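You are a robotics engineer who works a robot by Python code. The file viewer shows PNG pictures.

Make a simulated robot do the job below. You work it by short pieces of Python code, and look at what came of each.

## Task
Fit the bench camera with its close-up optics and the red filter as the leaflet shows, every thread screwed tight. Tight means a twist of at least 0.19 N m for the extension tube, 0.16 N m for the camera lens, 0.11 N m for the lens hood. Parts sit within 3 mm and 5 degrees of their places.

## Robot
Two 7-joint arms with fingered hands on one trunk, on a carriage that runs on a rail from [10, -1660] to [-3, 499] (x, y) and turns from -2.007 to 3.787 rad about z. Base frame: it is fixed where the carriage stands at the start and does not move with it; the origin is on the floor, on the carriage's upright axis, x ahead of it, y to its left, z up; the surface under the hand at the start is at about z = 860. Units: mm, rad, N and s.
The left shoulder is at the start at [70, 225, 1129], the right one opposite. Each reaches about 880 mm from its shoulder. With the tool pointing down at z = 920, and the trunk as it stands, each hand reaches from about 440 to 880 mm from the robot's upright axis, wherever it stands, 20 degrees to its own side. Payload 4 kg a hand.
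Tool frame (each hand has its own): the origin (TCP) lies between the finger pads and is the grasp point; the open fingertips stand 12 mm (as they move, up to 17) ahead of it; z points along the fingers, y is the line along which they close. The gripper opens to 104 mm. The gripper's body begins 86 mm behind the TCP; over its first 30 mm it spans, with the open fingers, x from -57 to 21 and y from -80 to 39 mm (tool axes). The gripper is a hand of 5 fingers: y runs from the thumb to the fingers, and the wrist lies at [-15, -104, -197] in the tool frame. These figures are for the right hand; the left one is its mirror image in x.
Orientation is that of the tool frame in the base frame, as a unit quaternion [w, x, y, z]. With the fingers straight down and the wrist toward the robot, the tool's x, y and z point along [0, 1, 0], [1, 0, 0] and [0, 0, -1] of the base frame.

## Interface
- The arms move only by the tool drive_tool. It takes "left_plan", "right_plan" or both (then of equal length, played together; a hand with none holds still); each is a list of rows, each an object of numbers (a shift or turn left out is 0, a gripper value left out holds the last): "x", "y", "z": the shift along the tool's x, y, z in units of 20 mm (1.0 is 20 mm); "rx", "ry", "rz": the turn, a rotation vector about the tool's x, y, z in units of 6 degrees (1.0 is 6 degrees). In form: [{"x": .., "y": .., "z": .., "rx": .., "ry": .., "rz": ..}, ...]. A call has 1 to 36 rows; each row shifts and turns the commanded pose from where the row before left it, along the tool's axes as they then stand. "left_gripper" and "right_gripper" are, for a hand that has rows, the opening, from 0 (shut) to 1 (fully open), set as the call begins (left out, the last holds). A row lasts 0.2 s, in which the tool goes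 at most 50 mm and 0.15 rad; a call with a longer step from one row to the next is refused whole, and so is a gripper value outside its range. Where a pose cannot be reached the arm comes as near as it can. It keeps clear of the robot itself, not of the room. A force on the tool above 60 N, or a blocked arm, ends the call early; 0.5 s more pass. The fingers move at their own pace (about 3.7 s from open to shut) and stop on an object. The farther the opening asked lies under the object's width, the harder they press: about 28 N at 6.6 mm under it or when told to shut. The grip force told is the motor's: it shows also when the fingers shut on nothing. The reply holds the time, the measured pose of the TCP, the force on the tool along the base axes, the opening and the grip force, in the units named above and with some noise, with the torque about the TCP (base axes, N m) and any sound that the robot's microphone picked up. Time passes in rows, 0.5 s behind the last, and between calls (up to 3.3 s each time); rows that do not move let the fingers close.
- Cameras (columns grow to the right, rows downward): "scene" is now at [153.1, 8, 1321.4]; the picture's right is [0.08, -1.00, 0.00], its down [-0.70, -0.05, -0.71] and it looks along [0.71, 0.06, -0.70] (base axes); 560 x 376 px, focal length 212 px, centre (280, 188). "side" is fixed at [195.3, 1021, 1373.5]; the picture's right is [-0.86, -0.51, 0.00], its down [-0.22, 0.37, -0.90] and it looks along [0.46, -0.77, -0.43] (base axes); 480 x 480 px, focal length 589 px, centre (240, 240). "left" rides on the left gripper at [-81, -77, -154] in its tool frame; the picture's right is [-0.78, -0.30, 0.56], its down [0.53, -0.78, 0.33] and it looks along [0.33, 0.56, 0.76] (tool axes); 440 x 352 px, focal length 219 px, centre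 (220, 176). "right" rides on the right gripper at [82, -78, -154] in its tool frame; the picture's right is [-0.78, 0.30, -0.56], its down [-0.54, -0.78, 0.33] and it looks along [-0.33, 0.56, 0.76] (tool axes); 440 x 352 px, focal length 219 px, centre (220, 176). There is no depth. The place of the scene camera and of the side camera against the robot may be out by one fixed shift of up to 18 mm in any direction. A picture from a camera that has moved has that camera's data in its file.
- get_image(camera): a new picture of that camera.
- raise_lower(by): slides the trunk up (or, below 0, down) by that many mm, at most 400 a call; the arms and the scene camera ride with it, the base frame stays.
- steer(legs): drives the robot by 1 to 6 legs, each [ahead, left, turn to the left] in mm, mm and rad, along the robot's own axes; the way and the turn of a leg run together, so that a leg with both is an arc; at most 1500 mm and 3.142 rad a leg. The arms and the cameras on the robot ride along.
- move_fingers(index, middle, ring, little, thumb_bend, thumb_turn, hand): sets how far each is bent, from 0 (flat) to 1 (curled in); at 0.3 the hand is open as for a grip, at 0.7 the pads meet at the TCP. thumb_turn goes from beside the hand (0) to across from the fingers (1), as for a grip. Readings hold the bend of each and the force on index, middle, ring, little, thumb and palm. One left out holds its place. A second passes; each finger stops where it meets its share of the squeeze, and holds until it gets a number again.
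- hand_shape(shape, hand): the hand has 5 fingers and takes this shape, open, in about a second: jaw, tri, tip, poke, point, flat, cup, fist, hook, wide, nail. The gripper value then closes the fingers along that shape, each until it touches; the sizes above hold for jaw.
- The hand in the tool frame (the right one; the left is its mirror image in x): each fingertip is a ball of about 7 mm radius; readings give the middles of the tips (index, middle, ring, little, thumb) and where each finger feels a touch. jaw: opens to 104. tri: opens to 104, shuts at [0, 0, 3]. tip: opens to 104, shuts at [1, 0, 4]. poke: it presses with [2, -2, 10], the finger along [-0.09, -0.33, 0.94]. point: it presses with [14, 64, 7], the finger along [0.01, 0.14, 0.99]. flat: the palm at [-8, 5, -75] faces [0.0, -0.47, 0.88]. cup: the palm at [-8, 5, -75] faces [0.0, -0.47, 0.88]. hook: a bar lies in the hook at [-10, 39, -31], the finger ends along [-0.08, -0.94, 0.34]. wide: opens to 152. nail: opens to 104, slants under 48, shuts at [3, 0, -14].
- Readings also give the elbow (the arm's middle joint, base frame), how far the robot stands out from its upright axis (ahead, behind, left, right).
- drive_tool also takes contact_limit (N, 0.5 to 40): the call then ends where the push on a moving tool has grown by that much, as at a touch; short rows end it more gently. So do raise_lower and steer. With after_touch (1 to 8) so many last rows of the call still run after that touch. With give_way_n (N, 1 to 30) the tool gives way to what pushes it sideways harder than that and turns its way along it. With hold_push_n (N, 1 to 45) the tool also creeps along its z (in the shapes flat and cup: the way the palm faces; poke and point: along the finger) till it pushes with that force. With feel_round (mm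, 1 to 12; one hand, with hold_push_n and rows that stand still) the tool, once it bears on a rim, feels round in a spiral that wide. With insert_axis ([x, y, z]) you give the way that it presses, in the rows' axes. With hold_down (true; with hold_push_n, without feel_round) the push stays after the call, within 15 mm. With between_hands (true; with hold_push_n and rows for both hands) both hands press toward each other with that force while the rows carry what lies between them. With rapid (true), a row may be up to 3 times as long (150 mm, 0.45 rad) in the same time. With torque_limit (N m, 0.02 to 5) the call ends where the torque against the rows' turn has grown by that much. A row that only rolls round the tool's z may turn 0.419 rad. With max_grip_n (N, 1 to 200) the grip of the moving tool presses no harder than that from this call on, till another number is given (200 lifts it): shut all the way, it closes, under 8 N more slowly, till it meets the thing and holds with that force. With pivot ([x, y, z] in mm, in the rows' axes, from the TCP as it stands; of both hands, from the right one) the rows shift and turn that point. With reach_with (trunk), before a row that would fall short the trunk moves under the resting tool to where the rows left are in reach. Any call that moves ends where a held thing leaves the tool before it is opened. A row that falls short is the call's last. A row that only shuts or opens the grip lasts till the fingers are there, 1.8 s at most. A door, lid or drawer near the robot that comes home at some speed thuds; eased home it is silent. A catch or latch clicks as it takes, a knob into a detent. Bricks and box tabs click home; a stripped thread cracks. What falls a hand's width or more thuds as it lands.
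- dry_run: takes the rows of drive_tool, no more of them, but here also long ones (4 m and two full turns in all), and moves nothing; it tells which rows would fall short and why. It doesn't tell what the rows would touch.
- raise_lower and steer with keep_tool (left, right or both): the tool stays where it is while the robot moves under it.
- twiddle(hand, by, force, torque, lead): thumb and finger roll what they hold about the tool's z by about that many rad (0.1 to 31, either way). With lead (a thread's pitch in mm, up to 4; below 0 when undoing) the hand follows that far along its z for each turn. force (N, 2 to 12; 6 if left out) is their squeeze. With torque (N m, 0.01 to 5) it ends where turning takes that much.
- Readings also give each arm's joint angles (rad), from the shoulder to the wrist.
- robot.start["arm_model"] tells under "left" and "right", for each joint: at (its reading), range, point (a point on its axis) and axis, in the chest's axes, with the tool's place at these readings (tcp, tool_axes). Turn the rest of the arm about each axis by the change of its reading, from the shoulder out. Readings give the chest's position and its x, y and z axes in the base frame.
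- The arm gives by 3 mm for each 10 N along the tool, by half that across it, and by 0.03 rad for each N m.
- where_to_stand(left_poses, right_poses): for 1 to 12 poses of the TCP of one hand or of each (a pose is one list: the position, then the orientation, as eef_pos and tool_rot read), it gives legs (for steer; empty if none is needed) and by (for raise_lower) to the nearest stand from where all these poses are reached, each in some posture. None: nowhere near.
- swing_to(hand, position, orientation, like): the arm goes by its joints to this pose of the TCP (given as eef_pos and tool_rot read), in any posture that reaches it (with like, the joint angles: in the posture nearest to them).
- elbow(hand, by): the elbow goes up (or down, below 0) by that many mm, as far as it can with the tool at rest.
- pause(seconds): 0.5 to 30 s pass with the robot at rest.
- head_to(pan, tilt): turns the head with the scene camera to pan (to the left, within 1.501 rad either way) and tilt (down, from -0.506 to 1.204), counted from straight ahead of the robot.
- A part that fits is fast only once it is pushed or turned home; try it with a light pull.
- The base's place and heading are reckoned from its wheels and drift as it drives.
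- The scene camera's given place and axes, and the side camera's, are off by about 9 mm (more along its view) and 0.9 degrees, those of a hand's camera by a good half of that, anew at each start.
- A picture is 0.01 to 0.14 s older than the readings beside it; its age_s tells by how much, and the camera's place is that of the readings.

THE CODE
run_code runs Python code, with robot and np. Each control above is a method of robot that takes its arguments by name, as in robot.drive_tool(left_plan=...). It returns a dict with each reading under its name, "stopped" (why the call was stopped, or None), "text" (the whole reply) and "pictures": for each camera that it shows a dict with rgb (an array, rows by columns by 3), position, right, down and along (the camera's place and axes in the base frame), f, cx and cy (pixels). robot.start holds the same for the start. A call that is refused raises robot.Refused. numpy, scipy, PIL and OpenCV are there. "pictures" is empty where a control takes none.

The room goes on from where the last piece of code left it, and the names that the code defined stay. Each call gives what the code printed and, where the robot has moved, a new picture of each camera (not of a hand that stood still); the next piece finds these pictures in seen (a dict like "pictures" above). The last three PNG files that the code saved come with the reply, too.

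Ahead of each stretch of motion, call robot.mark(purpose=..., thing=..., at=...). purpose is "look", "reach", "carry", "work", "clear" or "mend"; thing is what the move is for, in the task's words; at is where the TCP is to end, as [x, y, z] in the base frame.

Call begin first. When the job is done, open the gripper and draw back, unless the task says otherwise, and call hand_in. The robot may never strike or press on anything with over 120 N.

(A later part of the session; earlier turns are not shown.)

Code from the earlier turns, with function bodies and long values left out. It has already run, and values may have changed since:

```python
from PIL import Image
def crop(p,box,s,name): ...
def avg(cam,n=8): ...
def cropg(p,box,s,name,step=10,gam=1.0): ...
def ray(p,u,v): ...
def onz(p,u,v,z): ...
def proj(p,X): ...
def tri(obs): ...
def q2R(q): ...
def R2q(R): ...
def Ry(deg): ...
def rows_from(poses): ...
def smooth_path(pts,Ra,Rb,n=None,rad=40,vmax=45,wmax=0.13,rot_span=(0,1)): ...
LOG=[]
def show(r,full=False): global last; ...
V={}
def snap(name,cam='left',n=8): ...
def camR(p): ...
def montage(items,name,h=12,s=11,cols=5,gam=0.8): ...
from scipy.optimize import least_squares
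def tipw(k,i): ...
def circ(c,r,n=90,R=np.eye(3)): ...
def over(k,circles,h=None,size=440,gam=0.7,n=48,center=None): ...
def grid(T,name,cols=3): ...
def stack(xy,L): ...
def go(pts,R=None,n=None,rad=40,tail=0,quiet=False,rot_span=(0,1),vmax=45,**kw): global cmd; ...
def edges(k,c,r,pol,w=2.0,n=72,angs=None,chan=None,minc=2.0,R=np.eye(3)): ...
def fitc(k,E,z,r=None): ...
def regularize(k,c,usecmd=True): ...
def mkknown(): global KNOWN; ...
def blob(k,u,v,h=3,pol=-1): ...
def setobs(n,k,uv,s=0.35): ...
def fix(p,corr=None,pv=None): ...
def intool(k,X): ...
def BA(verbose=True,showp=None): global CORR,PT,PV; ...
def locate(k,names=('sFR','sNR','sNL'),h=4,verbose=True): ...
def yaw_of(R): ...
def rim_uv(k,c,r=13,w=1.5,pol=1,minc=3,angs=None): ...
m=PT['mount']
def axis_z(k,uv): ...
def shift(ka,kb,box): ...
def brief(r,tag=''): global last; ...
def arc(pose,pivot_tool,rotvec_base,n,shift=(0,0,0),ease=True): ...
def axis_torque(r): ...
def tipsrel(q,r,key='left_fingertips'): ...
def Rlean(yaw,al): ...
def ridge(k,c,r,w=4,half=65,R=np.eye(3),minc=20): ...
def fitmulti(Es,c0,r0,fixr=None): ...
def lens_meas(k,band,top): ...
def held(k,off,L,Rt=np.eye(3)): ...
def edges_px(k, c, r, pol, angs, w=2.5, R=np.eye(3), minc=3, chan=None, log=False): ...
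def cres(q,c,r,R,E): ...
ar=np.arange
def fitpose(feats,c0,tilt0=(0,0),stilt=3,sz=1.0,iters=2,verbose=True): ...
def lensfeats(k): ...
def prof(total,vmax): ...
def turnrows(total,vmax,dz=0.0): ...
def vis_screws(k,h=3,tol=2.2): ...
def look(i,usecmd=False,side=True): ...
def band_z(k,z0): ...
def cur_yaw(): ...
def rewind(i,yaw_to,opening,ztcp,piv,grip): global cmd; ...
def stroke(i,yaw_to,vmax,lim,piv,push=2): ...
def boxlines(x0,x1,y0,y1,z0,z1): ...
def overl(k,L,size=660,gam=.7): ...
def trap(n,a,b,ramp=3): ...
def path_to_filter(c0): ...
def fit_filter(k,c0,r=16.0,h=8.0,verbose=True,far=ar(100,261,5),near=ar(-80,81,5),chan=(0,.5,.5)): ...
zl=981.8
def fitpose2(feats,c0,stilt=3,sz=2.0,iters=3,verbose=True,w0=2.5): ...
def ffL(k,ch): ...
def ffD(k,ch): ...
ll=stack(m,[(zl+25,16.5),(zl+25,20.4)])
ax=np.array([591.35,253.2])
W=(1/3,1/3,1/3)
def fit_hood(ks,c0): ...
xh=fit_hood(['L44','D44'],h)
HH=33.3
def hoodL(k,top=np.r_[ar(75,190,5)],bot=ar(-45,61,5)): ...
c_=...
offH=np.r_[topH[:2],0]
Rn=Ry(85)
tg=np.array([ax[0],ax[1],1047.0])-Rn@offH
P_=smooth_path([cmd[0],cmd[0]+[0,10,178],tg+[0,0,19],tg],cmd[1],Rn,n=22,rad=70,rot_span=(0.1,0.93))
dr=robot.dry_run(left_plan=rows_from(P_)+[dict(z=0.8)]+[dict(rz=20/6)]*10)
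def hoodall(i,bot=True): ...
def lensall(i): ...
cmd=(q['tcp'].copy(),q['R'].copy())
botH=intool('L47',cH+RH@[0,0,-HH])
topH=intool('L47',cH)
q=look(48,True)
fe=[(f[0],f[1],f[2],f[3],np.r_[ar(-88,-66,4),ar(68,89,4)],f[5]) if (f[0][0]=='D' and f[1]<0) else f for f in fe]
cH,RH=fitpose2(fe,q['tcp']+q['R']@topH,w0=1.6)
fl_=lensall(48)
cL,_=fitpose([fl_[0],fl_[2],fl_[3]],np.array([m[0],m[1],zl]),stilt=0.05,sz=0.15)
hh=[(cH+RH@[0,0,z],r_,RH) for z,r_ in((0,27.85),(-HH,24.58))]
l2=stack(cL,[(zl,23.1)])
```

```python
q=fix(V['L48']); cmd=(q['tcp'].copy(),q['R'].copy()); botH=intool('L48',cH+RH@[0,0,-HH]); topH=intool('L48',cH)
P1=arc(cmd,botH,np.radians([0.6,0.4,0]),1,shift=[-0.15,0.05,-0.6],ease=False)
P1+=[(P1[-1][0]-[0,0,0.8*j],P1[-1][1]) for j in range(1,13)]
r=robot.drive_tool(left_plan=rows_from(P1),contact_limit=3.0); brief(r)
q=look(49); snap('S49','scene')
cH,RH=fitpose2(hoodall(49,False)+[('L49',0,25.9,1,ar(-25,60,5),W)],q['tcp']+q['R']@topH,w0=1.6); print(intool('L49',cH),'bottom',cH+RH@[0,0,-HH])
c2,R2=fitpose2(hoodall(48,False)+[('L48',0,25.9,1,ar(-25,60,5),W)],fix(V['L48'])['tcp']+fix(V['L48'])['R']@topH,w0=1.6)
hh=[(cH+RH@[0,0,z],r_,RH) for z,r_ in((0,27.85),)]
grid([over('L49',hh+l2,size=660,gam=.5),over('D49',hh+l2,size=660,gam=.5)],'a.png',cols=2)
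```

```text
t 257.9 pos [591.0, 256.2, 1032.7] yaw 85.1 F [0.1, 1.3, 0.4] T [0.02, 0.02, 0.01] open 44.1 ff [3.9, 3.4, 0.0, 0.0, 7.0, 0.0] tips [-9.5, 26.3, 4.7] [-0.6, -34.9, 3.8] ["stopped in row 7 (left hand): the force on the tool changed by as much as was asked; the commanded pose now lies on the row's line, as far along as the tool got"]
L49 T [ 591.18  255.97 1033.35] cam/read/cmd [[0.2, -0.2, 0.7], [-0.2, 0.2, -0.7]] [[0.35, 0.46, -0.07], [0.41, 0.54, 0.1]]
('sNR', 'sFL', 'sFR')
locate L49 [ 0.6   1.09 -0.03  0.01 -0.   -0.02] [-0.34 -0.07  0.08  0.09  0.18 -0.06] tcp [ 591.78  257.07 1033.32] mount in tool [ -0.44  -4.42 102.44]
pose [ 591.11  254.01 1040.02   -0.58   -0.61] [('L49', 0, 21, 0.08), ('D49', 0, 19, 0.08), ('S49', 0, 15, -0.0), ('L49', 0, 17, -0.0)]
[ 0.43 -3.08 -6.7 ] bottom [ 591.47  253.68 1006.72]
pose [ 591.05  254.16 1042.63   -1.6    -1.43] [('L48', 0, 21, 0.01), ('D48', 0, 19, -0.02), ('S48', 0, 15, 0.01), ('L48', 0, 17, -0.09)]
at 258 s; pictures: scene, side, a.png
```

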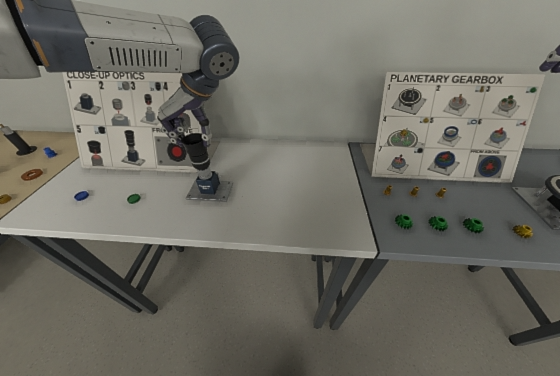

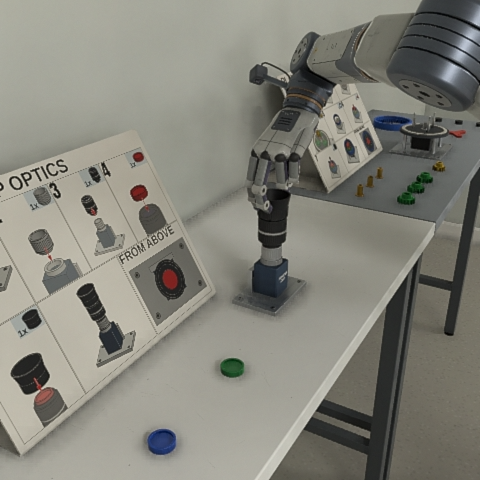

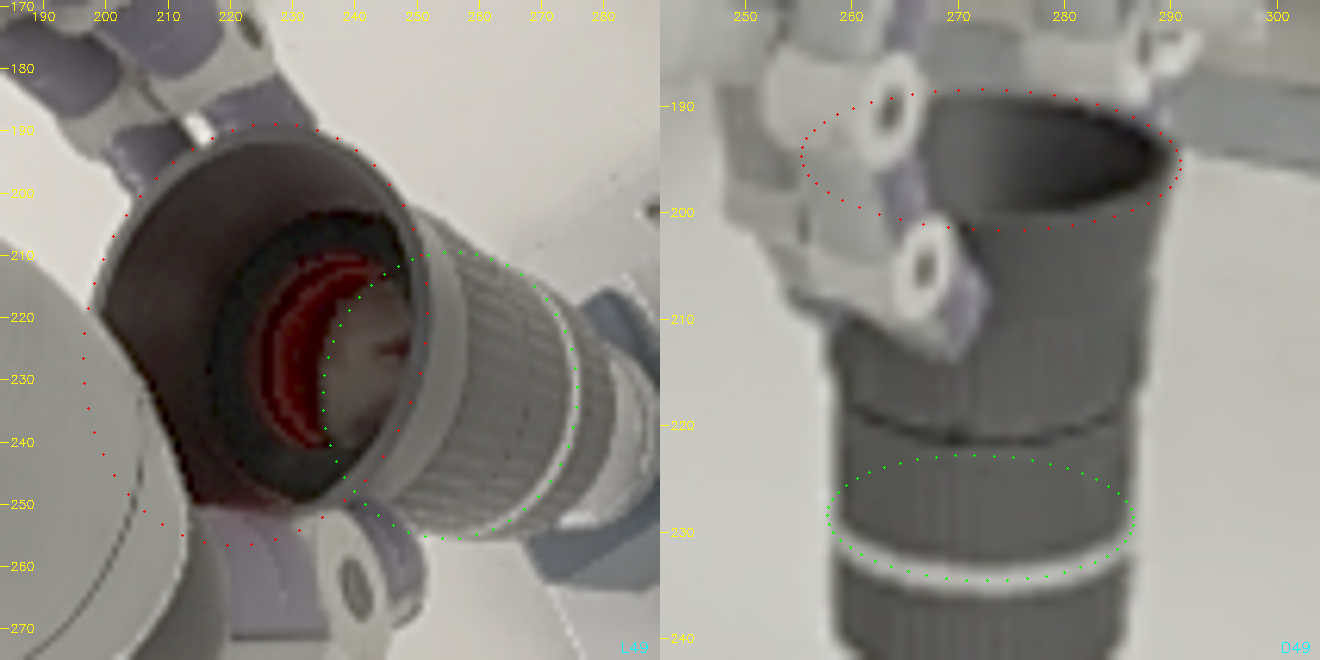

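```python
robot.mark(purpose='work',thing='lens hood',at=[591.4,253.3,1031.0])
PIVH=[0.1,-3.5,0]
r=robot.drive_tool(left_plan=[dict(x=0.0)]+turnrows(195,9),hold_push_n=3,torque_limit=0.09,pivot=PIVH); brief(r); print(r['left_joint angles'])
q=look(50); snap('S50','scene')
def hood_z(k,z0,an=ar(140,221,4)):
    qq=fix(V[k]); z=z0
    for it in range(2):
        E=edges_px(k,np.array([591.4,253.3,z]),27.5,1,an,w=2,minc=15)
        s=least_squares(lambda d: cres(qq,[591.4,253.3,z+d[0]],27.5,np.eye(3),E),[0.],loss='soft_l1',f_scale=.1); z+=s.x[0]
    return round(float(z),2),len(E),round(float(np.median(np.abs(s.fun))),2)
print(hood_z('D49',1040,ar(150,200,4)),hood_z('D50',1039.5,ar(150,200,4)))
cH,RH=fitpose2(hoodall(50,False)[:1]+[('L50',0,25.9,1,ar(-25,60,5),W),('D50',0,27.5,1,ar(140,221,4),W)],q['tcp']+q['R']@topH,w0=1.6)
hh=[(cH+RH@[0,0,z],r_,RH) for z,r_ in((0,27.85),)]
grid([over('L50',hh+l2,size=660,gam=.5),over('D50',hh+l2,size=660,gam=.5)],'a.png',cols=2)
```

```text
t 263.4 pos [590.0, 249.9, 1032.4] yaw -109.8 F [-0.2, -0.8, 2.4] T [0.02, -0.01, 0.02] open 44.6 ff [4.3, 4.1, 0.0, 0.0, 7.1, 0.0] tips [-8.2, 25.1, 4.2] [-0.6, -34.9, 3.8] []
[1.73, 0.707, -1.536, 1.047, 2.26, -1.719, -1.459]
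L50 T [ 590.45  250.19 1032.28] cam/read/cmd [[0.5, 0.3, -0.1], [-0.5, -0.3, 0.1]] [[0.08, -0.28, 165.04], [0.06, -0.08, 165.22]]
('sNR', 'sNL', 'sFL')
locate L50 [-0.63 -0.68 -0.03 -0.    0.   -0.01] [ 0.07  0.11  0.15 -0.14 -0.25 -0.  ] tcp [ 589.82  249.52 1032.24] mount in tool [  0.71  -3.37 101.38]
(1039.88, 13, 0.1) (1039.35, 13, 0.09)
pose [ 591.42  251.51 1038.9     0.4     0.1 ] [('L50', 0, 21, 0.06), ('L50', 0, 17, -0.02), ('D50', 0, 21, -0.01)]
at 263 s; pictures: scene, left, side, a.png
```

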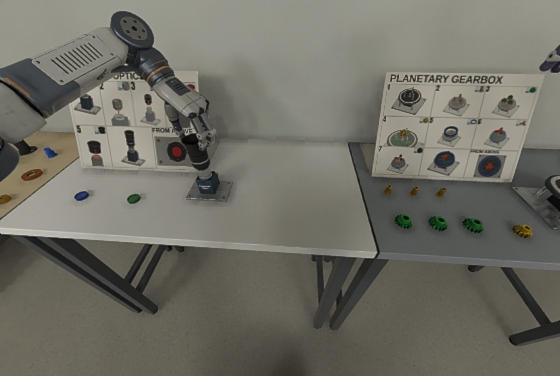

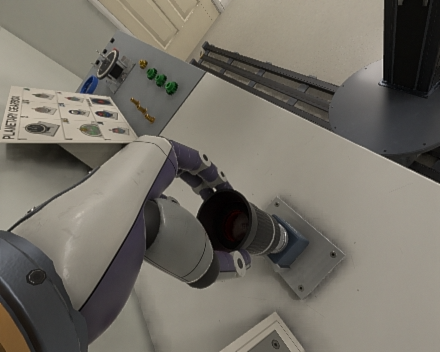

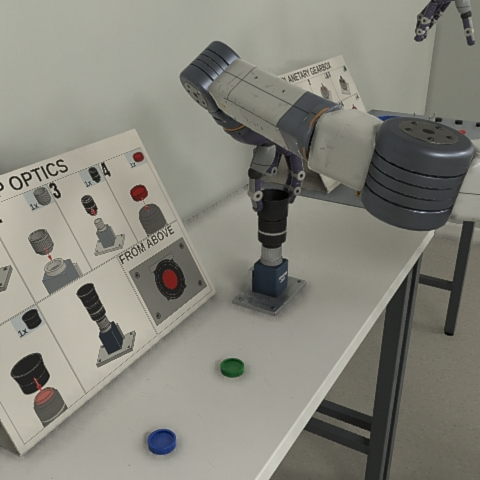

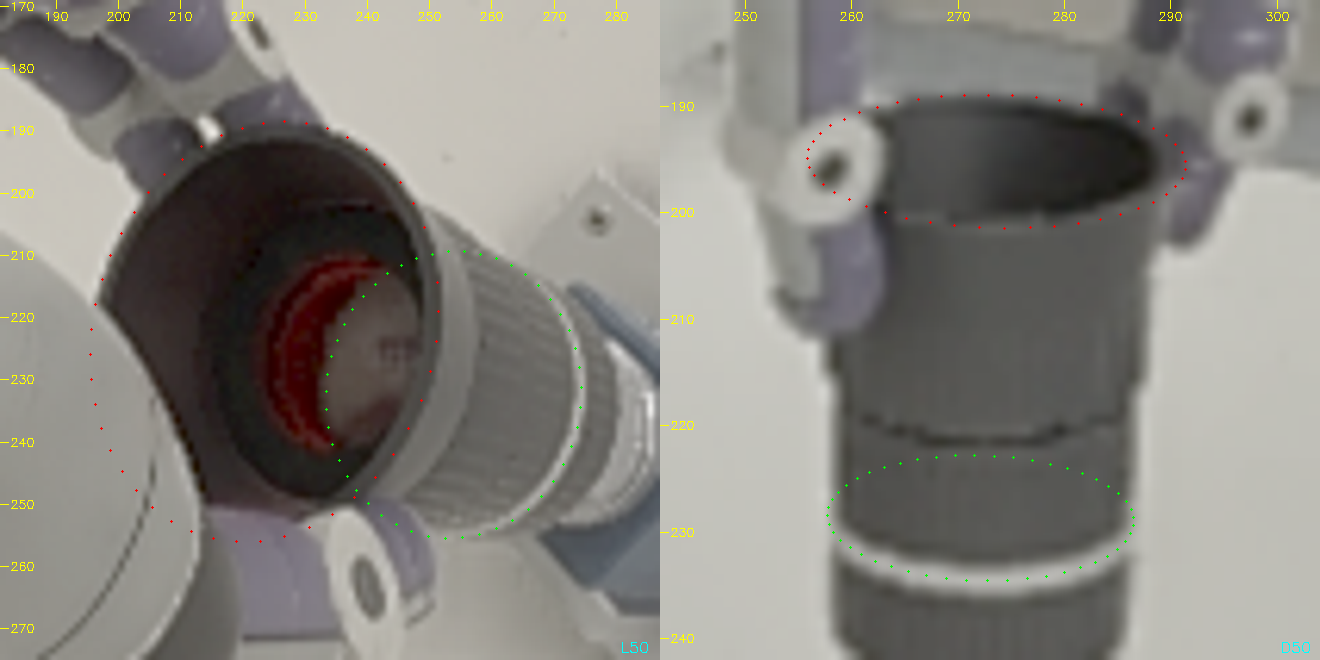

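```python
m=np.array([591.4,253.1,m[2]]); PIVH=[0.0,-3.2,0]
def rewind(i,yaw_to,opening,ztcp,piv,grip):
    global cmd
    r=robot.drive_tool(left_plan=[dict(x=0.0)]*3+turnrows(cur_yaw()-yaw_to,20),left_gripper=opening,pivot=piv); brief(r,'back')
    if r['stopped']: return False
    q=look(i,side=False); snap('Db%s'%i,'side'); print('hood top',hood_z('Db%s'%i,1039,ar(160,215,4)))
    Rn=Ry(yaw_to); tg=np.array([m[0],m[1],ztcp])-Rn@np.array(piv); print('corr',tg-q['tcp'])
    if np.linalg.norm(tg-q['tcp'])>5: return False
    rows=rows_from([(q['tcp'],q['R']),(tg,Rn)]); cmd=(tg,Rn)
    r=robot.drive_tool(left_plan=rows+[dict(x=0.0)]*4,left_gripper=0.0,max_grip_n=grip); brief(r,'grip')
    return not r['stopped']
if rewind(51,95,0.66,1033.0,PIVH,8):
    r=stroke(51,-112,8,0.08,PIVH); print(hood_z('D51',1039,ar(150,200,4)))
grid([over('L51',hh+l2,size=660,gam=.5),over('D51',hh+l2,size=660,gam=.5)],'a.png',cols=2)
```

```text
back t 267.8 pos [591.2, 256.1, 1029.5] yaw 95.2 F [0.0, 0.1, -0.5] T [0.01, 0.0, 0.01] open 70.6 ff [0.0, 0.1, 0.0, 0.1, 0.1, 0.0] tips [-8.3, 42.1, 4.6] [0.0, -42.8, 3.4] []
L51 T [ 591.21  256.51 1029.74] cam/read/cmd [[0.0, 0.4, 0.2], [-0.0, -0.4, -0.2]] [[0.43, 0.35, 10.02], [0.61, 0.31, 10.19]]
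('sNR', 'sFL', 'sFR')
locate L51 [-0.18  1.44 -0.08  0.01  0.01 -0.04] [-0.39 -0.11  0.16  0.12  0.08 -0.04] tcp [ 591.03  257.95 1029.65] mount in tool [-0.07 -5.58 98.75]
hood top (1039.27, 10, 0.3)
corr [ 0.09 -1.66  3.35]
grip t 269.2 pos [591.5, 256.0, 1034.5] yaw 95.2 F [-0.5, 0.0, 0.4] T [0.01, -0.05, -0.02] open 46.1 ff [1.4, 1.4, 0.1, 0.0, 2.6, 0.0] tips [-9.2, 27.7, 3.5] [0.4, -35.0, 3.3] []
turn t 275.2 pos [590.8, 250.1, 1031.3] yaw -112.3 F [-0.4, 2.9, 0.9] T [0.05, 0.0, 0.05] open 44.5 ff [3.4, 3.2, 0.0, 0.0, 8.8, 0.0] tips [-7.9, 26.8, 4.1] [0.4, -35.0, 3.3] []
(1039.15, 13, 0.08)
at 275 s; pictures: scene, side, a.png
```

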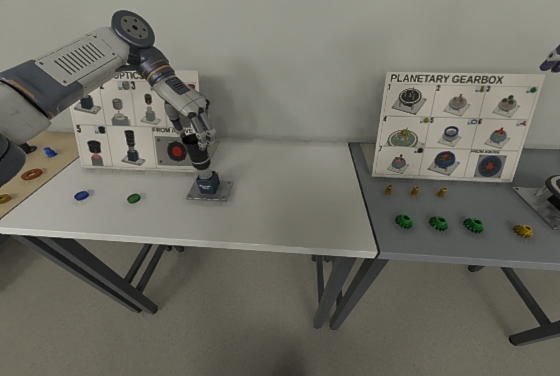

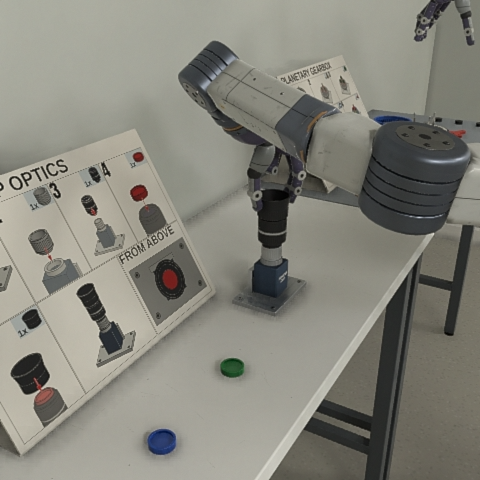

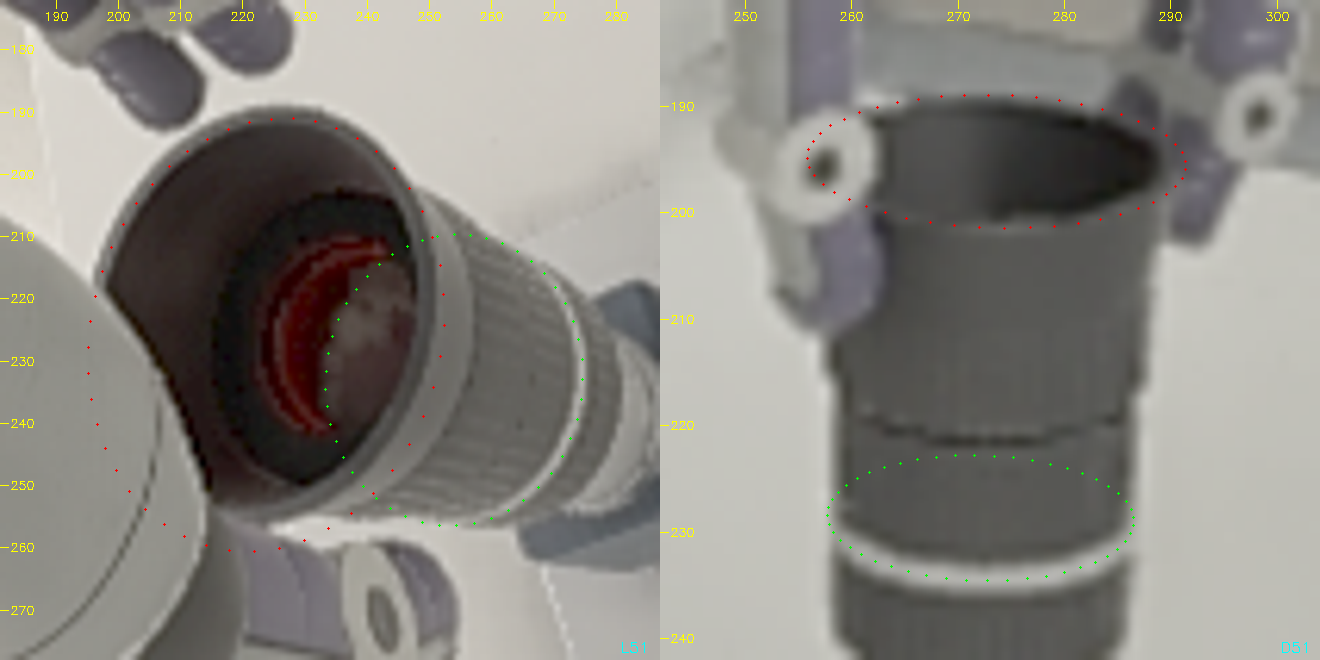

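```python
def hood_free(i):
    k='L%s'%i
    cH,RH=fitpose2([(k,0,27.85,1,np.r_[ar(62,190,4),ar(-98,-70,4)],W),(k,0,25.9,1,ar(-50,60,5),W),('Db%s'%i,0,27.5,1,np.r_[ar(75,105,5),ar(160,200,4)],W)],np.array([591.4,253.5,1039.0]),w0=2.2)
    cL,_=fitpose([(k,0.07,23.12,0,ar(-65,71,4)),(k,-18.77,22.65,1,ar(-45,61,4)),('Db%s'%i,0,23.1,0,ar(-65,66,5))],np.array([m[0],m[1],zl]),stilt=0.05,sz=0.15)
    return cH,RH,cL
cH,RH,cL=hood_free(51); print(cH-cL)
if np.linalg.norm((cH-cL)[:2])<1.5:
    for i in (52,53):
        if not rewind(i,95,0.66,1032.0,PIVH,9): break
        r=stroke(i,-112,7,0.08,PIVH); print(hood_z('D%d'%i,1039,ar(150,200,4))); cH,RH,cL=hood_free(i); print(cH-cL)
        if r['stopped']: break
```

```text
pose [ 592.59  252.63 1039.69    2.18    1.79] [('L51', 0, 34, -0.0), ('L51', 0, 22, 0.08), ('Db51', 0, 16, 0.38)]
pose [591.46 253.6  981.89   0.     0.01] [('L51', 0.07, 27, 0.02), ('L51', -18.77, 27, -0.01), ('Db51', 0, 26, -0.08)]
[ 1.12 -0.97 57.8 ]
back t 279.4 pos [591.3, 255.6, 1031.5] yaw 95.3 F [0.0, -0.4, 0.1] T [-0.02, 0.01, -0.03] open 68.5 ff [0.0, 0.0, 0.0, 0.1, 0.1, 0.0] tips [-8.8, 40.9, 4.2] [0.8, -42.7, 2.5] []
L52 T [ 591.01  255.59 1031.88] cam/read/cmd [[-0.3, -0.0, 0.4], [0.3, 0.0, -0.4]] [[-0.06, 0.16, -0.03], [-0.01, 0.23, 0.27]]
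('sNR', 'sFL', 'sFR')
locate L52 [-0.05  0.17  0.22 -0.01  0.01 -0.18] [-0.82 -0.45  1.08 -0.04  0.01  0.49] tcp [ 590.96  255.76 1032.1 ] mount in tool [ -0.48  -2.69 101.23]
hood top (1039.2, 12, 0.1)
corr [ 0.16  0.53 -0.1 ]
grip t 280.9 pos [591.2, 255.7, 1031.0] yaw 95.0 F [0.4, -0.1, -0.8] T [0.03, 0.03, -0.03] open 44.6 ff [2.6, 2.7, 0.0, 0.0, 5.1, 0.1] tips [-9.3, 26.8, 3.1] [0.0, -33.6, 4.0] []
turn t 287.9 pos [590.7, 249.8, 1029.3] yaw -111.9 F [-0.7, -0.3, 2.0] T [0.0, -0.02, 0.02] open 42.7 ff [4.3, 3.9, 0.0, 0.1, 8.6, 0.0] tips [-8.9, 25.6, 3.4] [0.0, -33.6, 4.0] []
(1038.59, 13, 0.22)
pose [ 592.25  252.66 1039.58    2.01    1.9 ] [('L52', 0, 36, -0.02), ('L52', 0, 22, 0.05), ('Db52', 0, 16, 0.35)]
pose [591.03 253.56 981.95   0.     0.01] [('L52', 0.07, 27, 0.03), ('L52', -18.77, 26, 0.0), ('Db52', 0, 26, -0.08)]
[ 1.22 -0.9  57.63]
back t 292.2 pos [592.0, 256.0, 1030.0] yaw 95.3 F [-0.3, -0.2, -0.3] T [-0.01, 0.01, -0.01] open 70.4 ff [0.0, 0.1, 0.0, 0.0, 0.0, 0.1] tips [-8.1, 41.9, 4.0] [0.4, -42.8, 3.6] []
L53 T [ 591.11  256.4  1029.58] cam/read/cmd [[-0.9, 0.4, -0.4], [0.9, -0.4, 0.4]] [[-0.01, 0.13, -0.02], [0.11, 0.12, 0.27]]
('sNR', 'sFL', 'sFR')
locate L53 [ 1.06  0.54 -0.23  0.   -0.01 -0.01] [-0.22 -0.01  0.1   0.11  0.14 -0.13] tcp [ 592.17  256.94 1029.35] mount in tool [ 1.02 -3.92 98.47]
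hood top (1038.52, 9, 0.31)
corr [-1.05 -0.65  2.65]
grip t 293.7 pos [590.7, 256.2, 1030.0] yaw 95.0 F [-0.5, 0.9, 0.4] T [-0.02, 0.0, -0.03] open 47.2 ff [1.5, 0.3, 0.2, 0.1, 0.3, 0.0] tips [-8.8, 28.0, 4.4] [0.4, -35.8, 2.3] []
turn t 300.7 pos [590.3, 248.5, 1030.4] yaw -112.4 F [3.6, 1.6, 1.9] T [0.04, 0.0, 0.03] open 42.6 ff [3.4, 4.6, 0.0, 0.1, 9.3, 0.0] tips [-8.8, 25.8, 4.3] [-0.2, -35.2, 2.6] []
(1038.05, 13, 0.11)
pose [ 590.83  254.17 1038.33   -1.28   -0.04] [('L53', 0, 33, 0.04), ('L53', 0, 22, 0.01), ('Db53', 0, 16, 0.04)]
pose [591.38 253.62 981.91   0.01   0.01] [('L53', 0.07, 28, 0.03), ('L53', -18.77, 27, -0.05), ('Db53', 0, 26, -0.08)]
[-0.55  0.56 56.43]
at 301 s; pictures: scene, side
```

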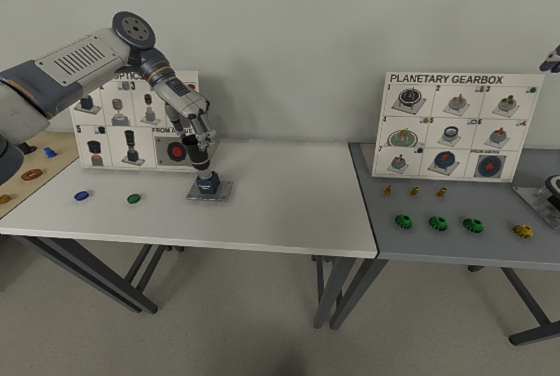

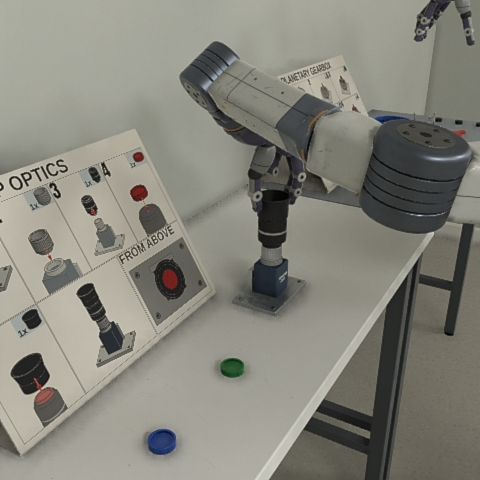

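```python
for i in (54,55):
    if not rewind(i,95,0.64,1031.5,PIVH,9): break
    r=stroke(i,-112,6.5,0.08,PIVH); print(hood_z('D%d'%i,1037.5,ar(150,200,4))); cH,RH,cL=hood_free(i); print(cH-cL)
    if r['stopped']: break
hh=stack(m,[(1037.3,27.6)])
grid([over('L%d'%i,hh+l2,size=660,gam=.5),over('D%d'%i,hh+l2,size=660,gam=.5)],'a.png',cols=2)
```

```text
back t 305.0 pos [590.2, 254.2, 1028.9] yaw 95.3 F [-1.0, -1.0, 0.4] T [-0.01, 0.03, -0.02] open 67.9 ff [0.0, 0.0, 0.1, 0.1, 0.0, 0.0] tips [-9.3, 39.9, 4.1] [0.1, -41.4, 3.4] []
L54 T [ 589.7   254.38 1029.5 ] cam/read/cmd [[-0.5, 0.2, 0.6], [0.5, -0.2, -0.6]] [[0.07, -0.37, 0.01], [0.01, -0.34, 0.27]]
('sNR', 'sFL', 'sFR')
locate L54 [ 1.53  1.57 -0.41  0.01 -0.01 -0.03] [-0.18 -0.06  0.22  0.08  0.04 -0.08] tcp [ 591.22  255.95 1029.09] mount in tool [ 0.82 -2.94 98.21]
hood top (1037.95, 8, 0.06)
corr [-0.1   0.34  2.41]
grip t 306.5 pos [590.1, 256.8, 1032.1] yaw 95.3 F [0.2, 2.0, 0.4] T [0.03, 0.02, 0.01] open 46.4 ff [2.4, 0.2, 0.1, 0.0, 1.2, 0.0] tips [-8.1, 26.4, 5.2] [-0.5, -36.7, 2.6] []
turn t 313.7 pos [590.2, 250.0, 1029.8] yaw -112.3 F [1.7, -0.2, 2.4] T [0.02, -0.01, 0.02] open 44.3 ff [4.4, 4.2, 0.0, 0.0, 9.1, 0.0] tips [-9.2, 24.3, 3.7] [0.4, -35.4, 2.8] []
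(1037.62, 13, 0.09)
pose [ 590.71  254.29 1037.8    -1.1    -0.05] [('L54', 0, 33, 0.04), ('L54', 0, 22, -0.04), ('Db54', 0, 16, 0.03)]
pose [591.32 253.62 981.92   0.     0.  ] [('L54', 0.07, 27, 0.02), ('L54', -18.77, 25, -0.0), ('Db54', 0, 26, -0.08)]
[-0.61  0.67 55.87]
back t 317.9 pos [591.3, 255.7, 1027.8] yaw 94.7 F [0.7, -0.3, -0.3] T [-0.01, 0.0, -0.01] open 66.0 ff [0.0, 0.1, 0.0, 0.0, 0.0, 0.1] tips [-8.7, 40.3, 3.7] [-0.6, -41.3, 3.1] []
L55 T [ 590.7   255.94 1028.38] cam/read/cmd [[-0.6, 0.2, 0.6], [0.6, -0.2, -0.6]] [[-0.1, 0.02, -0.41], [0.0, 0.0, -0.3]]
('sNR', 'sFL', 'sFR')
locate L55 [ 0.59 -0.09  0.02 -0.02 -0.   -0.07] [-0.33 -0.07  0.41 -0.    0.03  0.05] tcp [ 591.29  255.84 1028.39] mount in tool [ 0.18 -2.69 97.52]
hood top (1037.23, 11, 0.31)
corr [-0.17  0.45  3.11]
grip t 319.4 pos [589.4, 256.6, 1032.9] yaw 95.3 F [-0.1, 0.9, -0.8] T [0.0, 0.02, 0.02] open 45.1 ff [3.3, 3.3, 0.0, 0.0, 6.1, 0.0] tips [-9.0, 27.3, 5.0] [0.3, -34.8, 1.8] []
turn t 326.8 pos [590.4, 249.3, 1029.8] yaw -111.9 F [2.0, 0.2, 1.9] T [0.01, -0.03, 0.01] open 43.9 ff [4.3, 4.8, 0.0, 0.0, 9.2, 0.0] tips [-10.2, 24.9, 4.9] [0.3, -34.8, 1.8] []
(1037.28, 13, 0.11)
pose [ 590.99  254.31 1036.96   -1.38   -0.11] [('L55', 0, 33, 0.0), ('L55', 0, 22, -0.06), ('Db55', 0, 16, 0.15)]
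pose [591.51 253.57 981.88   0.     0.  ] [('L55', 0.07, 27, 0.01), ('L55', -18.77, 26, 0.0), ('Db55', 0, 26, -0.02)]
[-0.51  0.74 55.08]
at 327 s; pictures: scene, side, a.png
```

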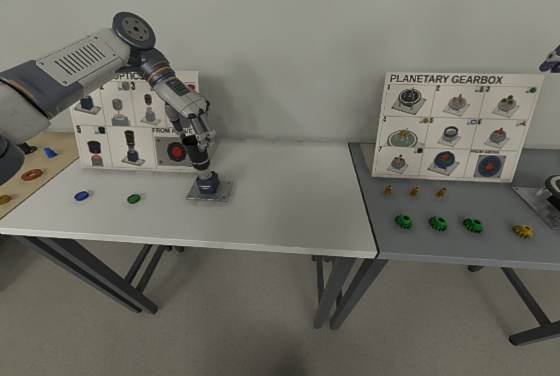

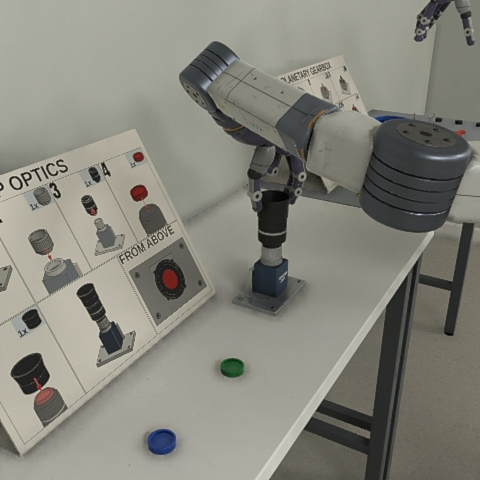

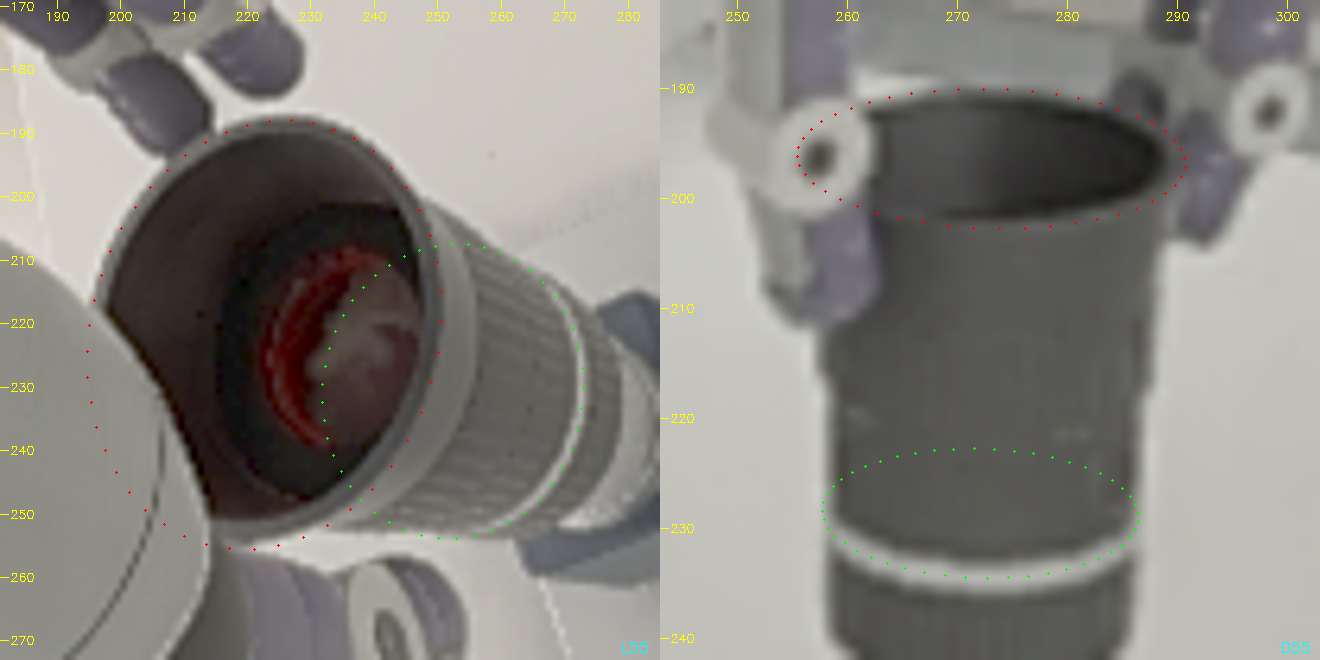

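```python
for i in (56,57):
    if not rewind(i,95,0.64,1030.0,PIVH,9): break
    r=stroke(i,-112,6.2,0.08,PIVH); print(hood_z('D%d'%i,1037,ar(150,200,4))); cH,RH,cL=hood_free(i); print(cH-cL)
    if r['stopped']: break
grid([over('L%d'%i,hh+l2,size=660,gam=.5),over('D%d'%i,hh+l2,size=660,gam=.5)],'a.png',cols=2)
```

```text
back t 331.0 pos [590.8, 257.6, 1029.3] yaw 94.9 F [-0.3, 0.7, -0.3] T [0.0, -0.03, 0.0] open 66.6 ff [0.0, 0.0, 0.1, 0.0, 0.0, 0.0] tips [-9.5, 39.8, 4.3] [0.1, -42.2, 3.5] []
L56 T [ 590.85  257.34 1029.85] cam/read/cmd [[0.1, -0.3, 0.6], [-0.1, 0.3, -0.6]] [[-0.06, -0.09, -0.31], [0.0, -0.11, -0.07]]
('sNR', 'sFL', 'sFR')
locate L56 [-0.2  -0.52  0.   -0.03  0.01 -0.12] [-0.48 -0.25  0.5   0.02  0.02  0.25] tcp [ 590.65  256.82 1029.85] mount in tool [-0.2  -3.72 98.99]
hood top (1037.15, 11, 0.11)
corr [ 0.47 -0.53  0.15]
grip t 332.5 pos [589.2, 255.0, 1029.7] yaw 95.3 F [-0.7, -0.8, -0.2] T [0.0, -0.03, 0.04] open 45.6 ff [3.4, 3.4, 0.0, 0.0, 7.1, 0.1] tips [-9.4, 28.3, 4.8] [0.2, -34.7, 2.6] []
turn t 334.1 pos [592.0, 255.4, 1030.5] yaw 76.0 F [-1.5, 1.3, 2.2] T [0.01, -0.01, 0.01] open 43.6 ff [4.3, 5.4, 0.0, 0.0, 8.4, 0.0] tips [-8.9, 27.3, 3.2] [1.2, -34.3, 3.2] ['stopped in row 6 (left hand): the torque grew by the amount asked; the commanded pose is now the measured one']
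(1036.09, 13, 0.61)
pose [ 590.93  254.32 1036.94   -1.39   -0.12] [('L56', 0, 35, 0.03), ('L56', 0, 22, -0.01), ('Db56', 0, 16, 0.08)]
pose [591.38 253.62 981.91  -0.     0.01] [('L56', 0.07, 27, -0.0), ('L56', -18.77, 27, 0.01), ('Db56', 0, 26, -0.08)]
[-0.45  0.71 55.03]
at 334 s; pictures: scene, left, side, a.png
```

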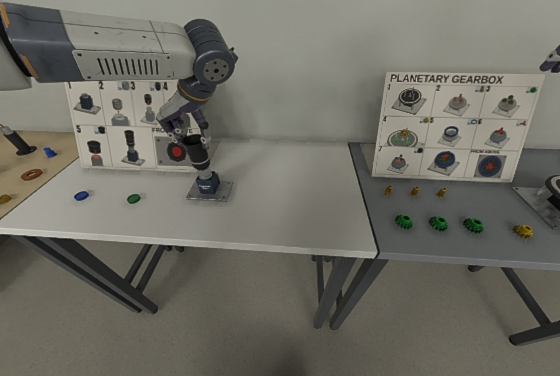

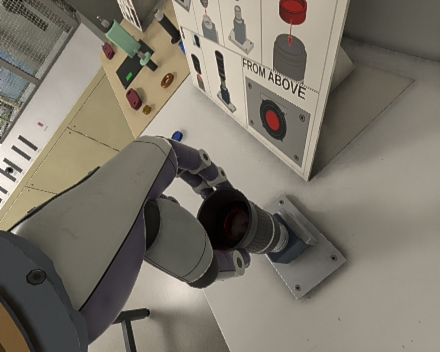

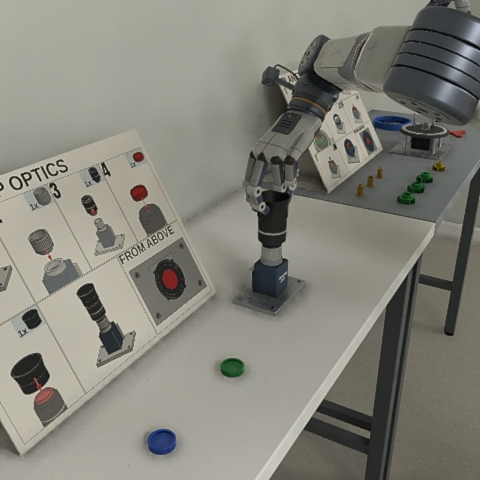

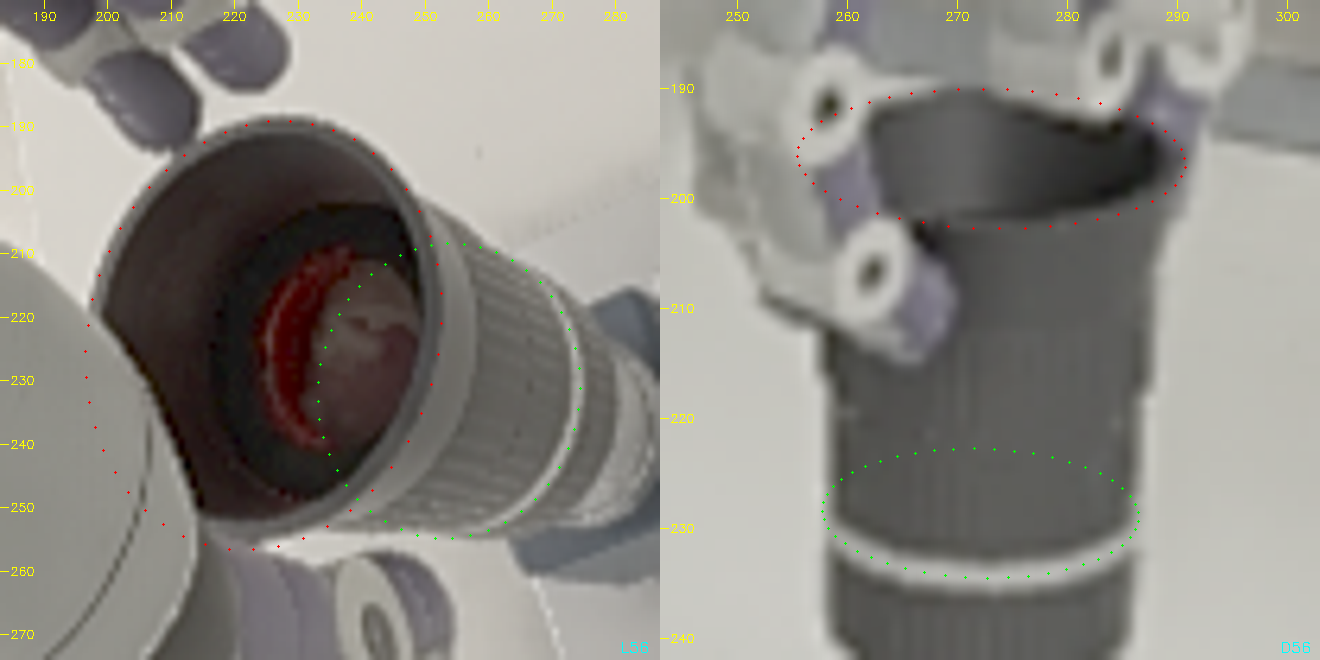

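```python
r=robot.drive_tool(left_plan=[dict(rz=2/6)]*16,torque_limit=0.15,pivot=PIVH); brief(r,'tight'); print(axis_torque(r))
```

```text
tight t 335.4 pos [590.3, 256.0, 1029.8] yaw 70.8 F [0.4, 0.0, 0.9] T [-0.01, 0.04, 0.13] open 43.3 ff [4.5, 4.6, 0.0, 0.1, 8.8, 0.0] tips [-8.5, 27.3, 4.1] [-0.5, -34.3, 3.2] ['stopped in row 4 (left hand): the torque grew by the amount asked; the commanded pose is now the measured one']
0.129
at 335 s; pictures: scene, left, side
```

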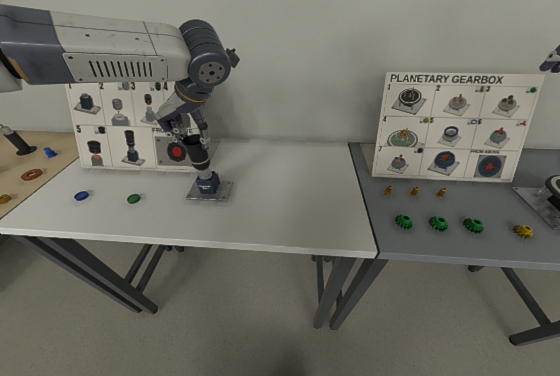

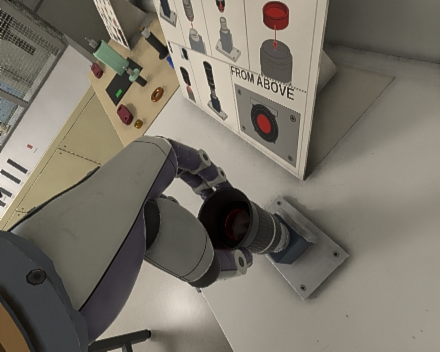

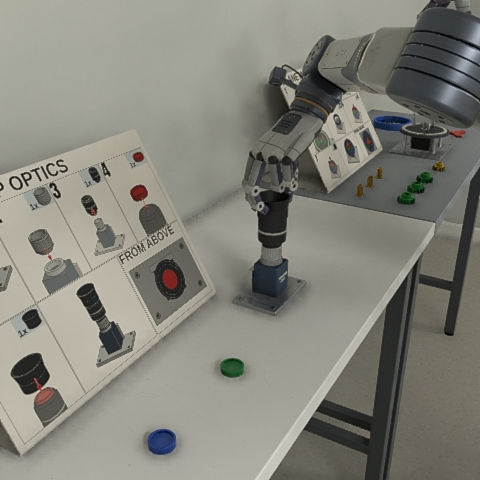

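```python
r=robot.drive_tool(left_plan=[dict(rz=1/6)]*2,pivot=PIVH); brief(r,'tight'); print(axis_torque(r))
for j in range(2):
    r=robot.pause(seconds=0.5); brief(r,'hold'); print(axis_torque(r))
```

```text
tight t 336.1 pos [590.4, 256.1, 1029.9] yaw 68.9 F [-2.1, 0.2, 0.2] T [-0.04, 0.07, 0.2] open 43.4 ff [4.2, 4.9, 0.1, 0.0, 8.7, 0.1] tips [-8.5, 27.3, 4.1] [-0.5, -34.3, 3.2] []
0.206
hold t 336.6 pos [590.1, 256.1, 1029.6] yaw 68.9 F [-0.6, 0.8, 1.8] T [0.0, 0.03, 0.21] open 43.5 ff [4.5, 5.5, 0.0, 0.0, 8.8, 0.0] tips [-8.5, 27.3, 4.1] [-0.5, -34.3, 3.2] []
0.214
hold t 337.1 pos [590.0, 256.1, 1029.5] yaw 68.9 F [-0.6, 1.1, 1.0] T [0.01, 0.01, 0.21] open 43.9 ff [4.3, 5.4, 0.0, 0.1, 8.7, 0.0] tips [-8.8, 27.3, 3.6] [-0.5, -34.3, 3.2] []
0.211
at 337 s; pictures: scene, side
```

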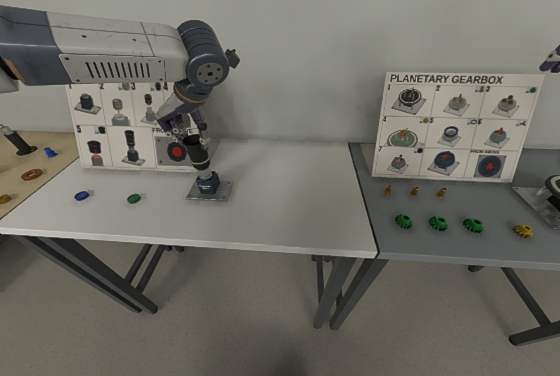

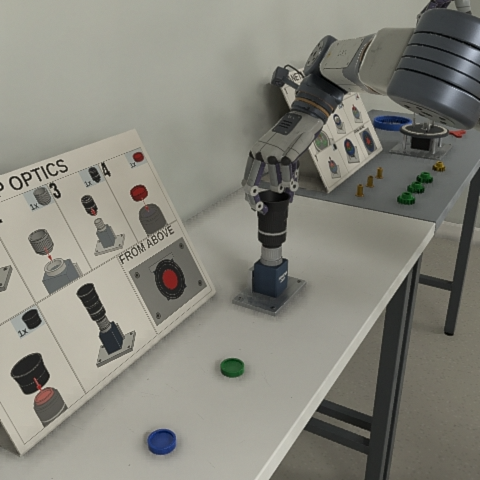

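```python
robot.mark(purpose='clear',thing='lens hood',at=[530.0,390.0,1170.0])
r=robot.drive_tool(left_plan=[dict(x=0.0)],left_gripper=0.68); brief(r,'open')
cmd=(np.array(r['left_eef_pos']),q2R(r['left_tool_rot']))
P_=smooth_path([cmd[0],cmd[0]+[0,0,90],[530,390,1170]],cmd[1],Ry(20),n=14,rad=40,rot_span=(0.15,1))
dr=robot.dry_run(left_plan=rows_from(P_)); print(dr['text'][:200])
if dr['text'].startswith('every row'):
    r=robot.drive_tool(left_plan=rows_from(P_),left_gripper=1.0); cmd=P_[-1]; brief(r)
snap('L60'); regularize('L60',cmd); snap('D60','side'); snap('S60','scene'); snap('R60','right')
print({ln for x in LOG for ln in x['text'].split('\n') if not ln.startswith(('left','right','trunk','stands','chest','head pan','robot x','clock','stopped in'))})
print(band_z('D60',982),hood_z('D60',1037))
grid([cropg(V['D60'],(205,175,345,315),660.01/140,None,gam=.7),cropg(V['L60'],(220,60,420,260),3.3001,None,gam=.6),cropg(V['S60'],(150,115,250,215),6.6001,None,gam=.7),cropg(V['D60'],(60,265,170,375),6.0001,None,gam=.8)],'a.png',cols=2)
df=lambda a,b: np.clip(np.abs(V[a]['fl']/V[a]['fl'].mean()-V[b]['fl']/V[b]['fl'].mean())*250,0,255).astype(np.uint8)
Image.fromarray(df('D0','D60')).resize((720,720)).save('b.png')
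```

```text
open t 338.4 pos [590.7, 256.2, 1029.0] yaw 68.6 F [0.2, 0.8, -0.1] T [0.04, -0.01, 0.02] open 73.0 ff [0.1, 0.0, 0.0, 0.0, 0.0, 0.1] tips [-8.8, 42.1, 3.6] [0.2, -42.9, 2.7] []
every row is in reach
left fingertips at the last pose, as now bent (base frame): [[574.0, 395.0, 1167.0], [568.0, 412.0, 1167.0], [517.0, 411.0, 1229.0], [512.0, 422.0, 1234.0], [490.0, 375.0, 1168.0
 t 341.6 pos [531.7, 390.1, 1170.2] yaw 20.0 F [0.3, -0.3, -0.4] T [0.0, 0.0, -0.03] open 95.0 ff [0.1, 0.0, 0.0, 0.1, 0.0, 0.1] tips [-8.9, 57.6, 2.8] [-0.4, -59.4, 0.6] []
L60 T [ 530.96  389.99 1170.66] cam/read/cmd [[0.2, -0.1, 1.1], [0.7, 0.1, -0.5], [-1.0, 0.0, -0.7]] [[0.14, -0.1, -0.19], [0.25, -0.04, -0.05]]
{'fingers rolled: 6.248', 'stopped: the twist at the wrist rose to the torque asked for', 'strokes: 14', 'fingers rolled: 1.972', 'strokes: 7', 'strokes: 11', 'fingers rolled: 9.163'}
(np.float64(981.84), 23, np.float64(0.04)) (1037.18, 21, 0.11)
at 342 s; pictures: scene, left, side, a.png, b.png
```

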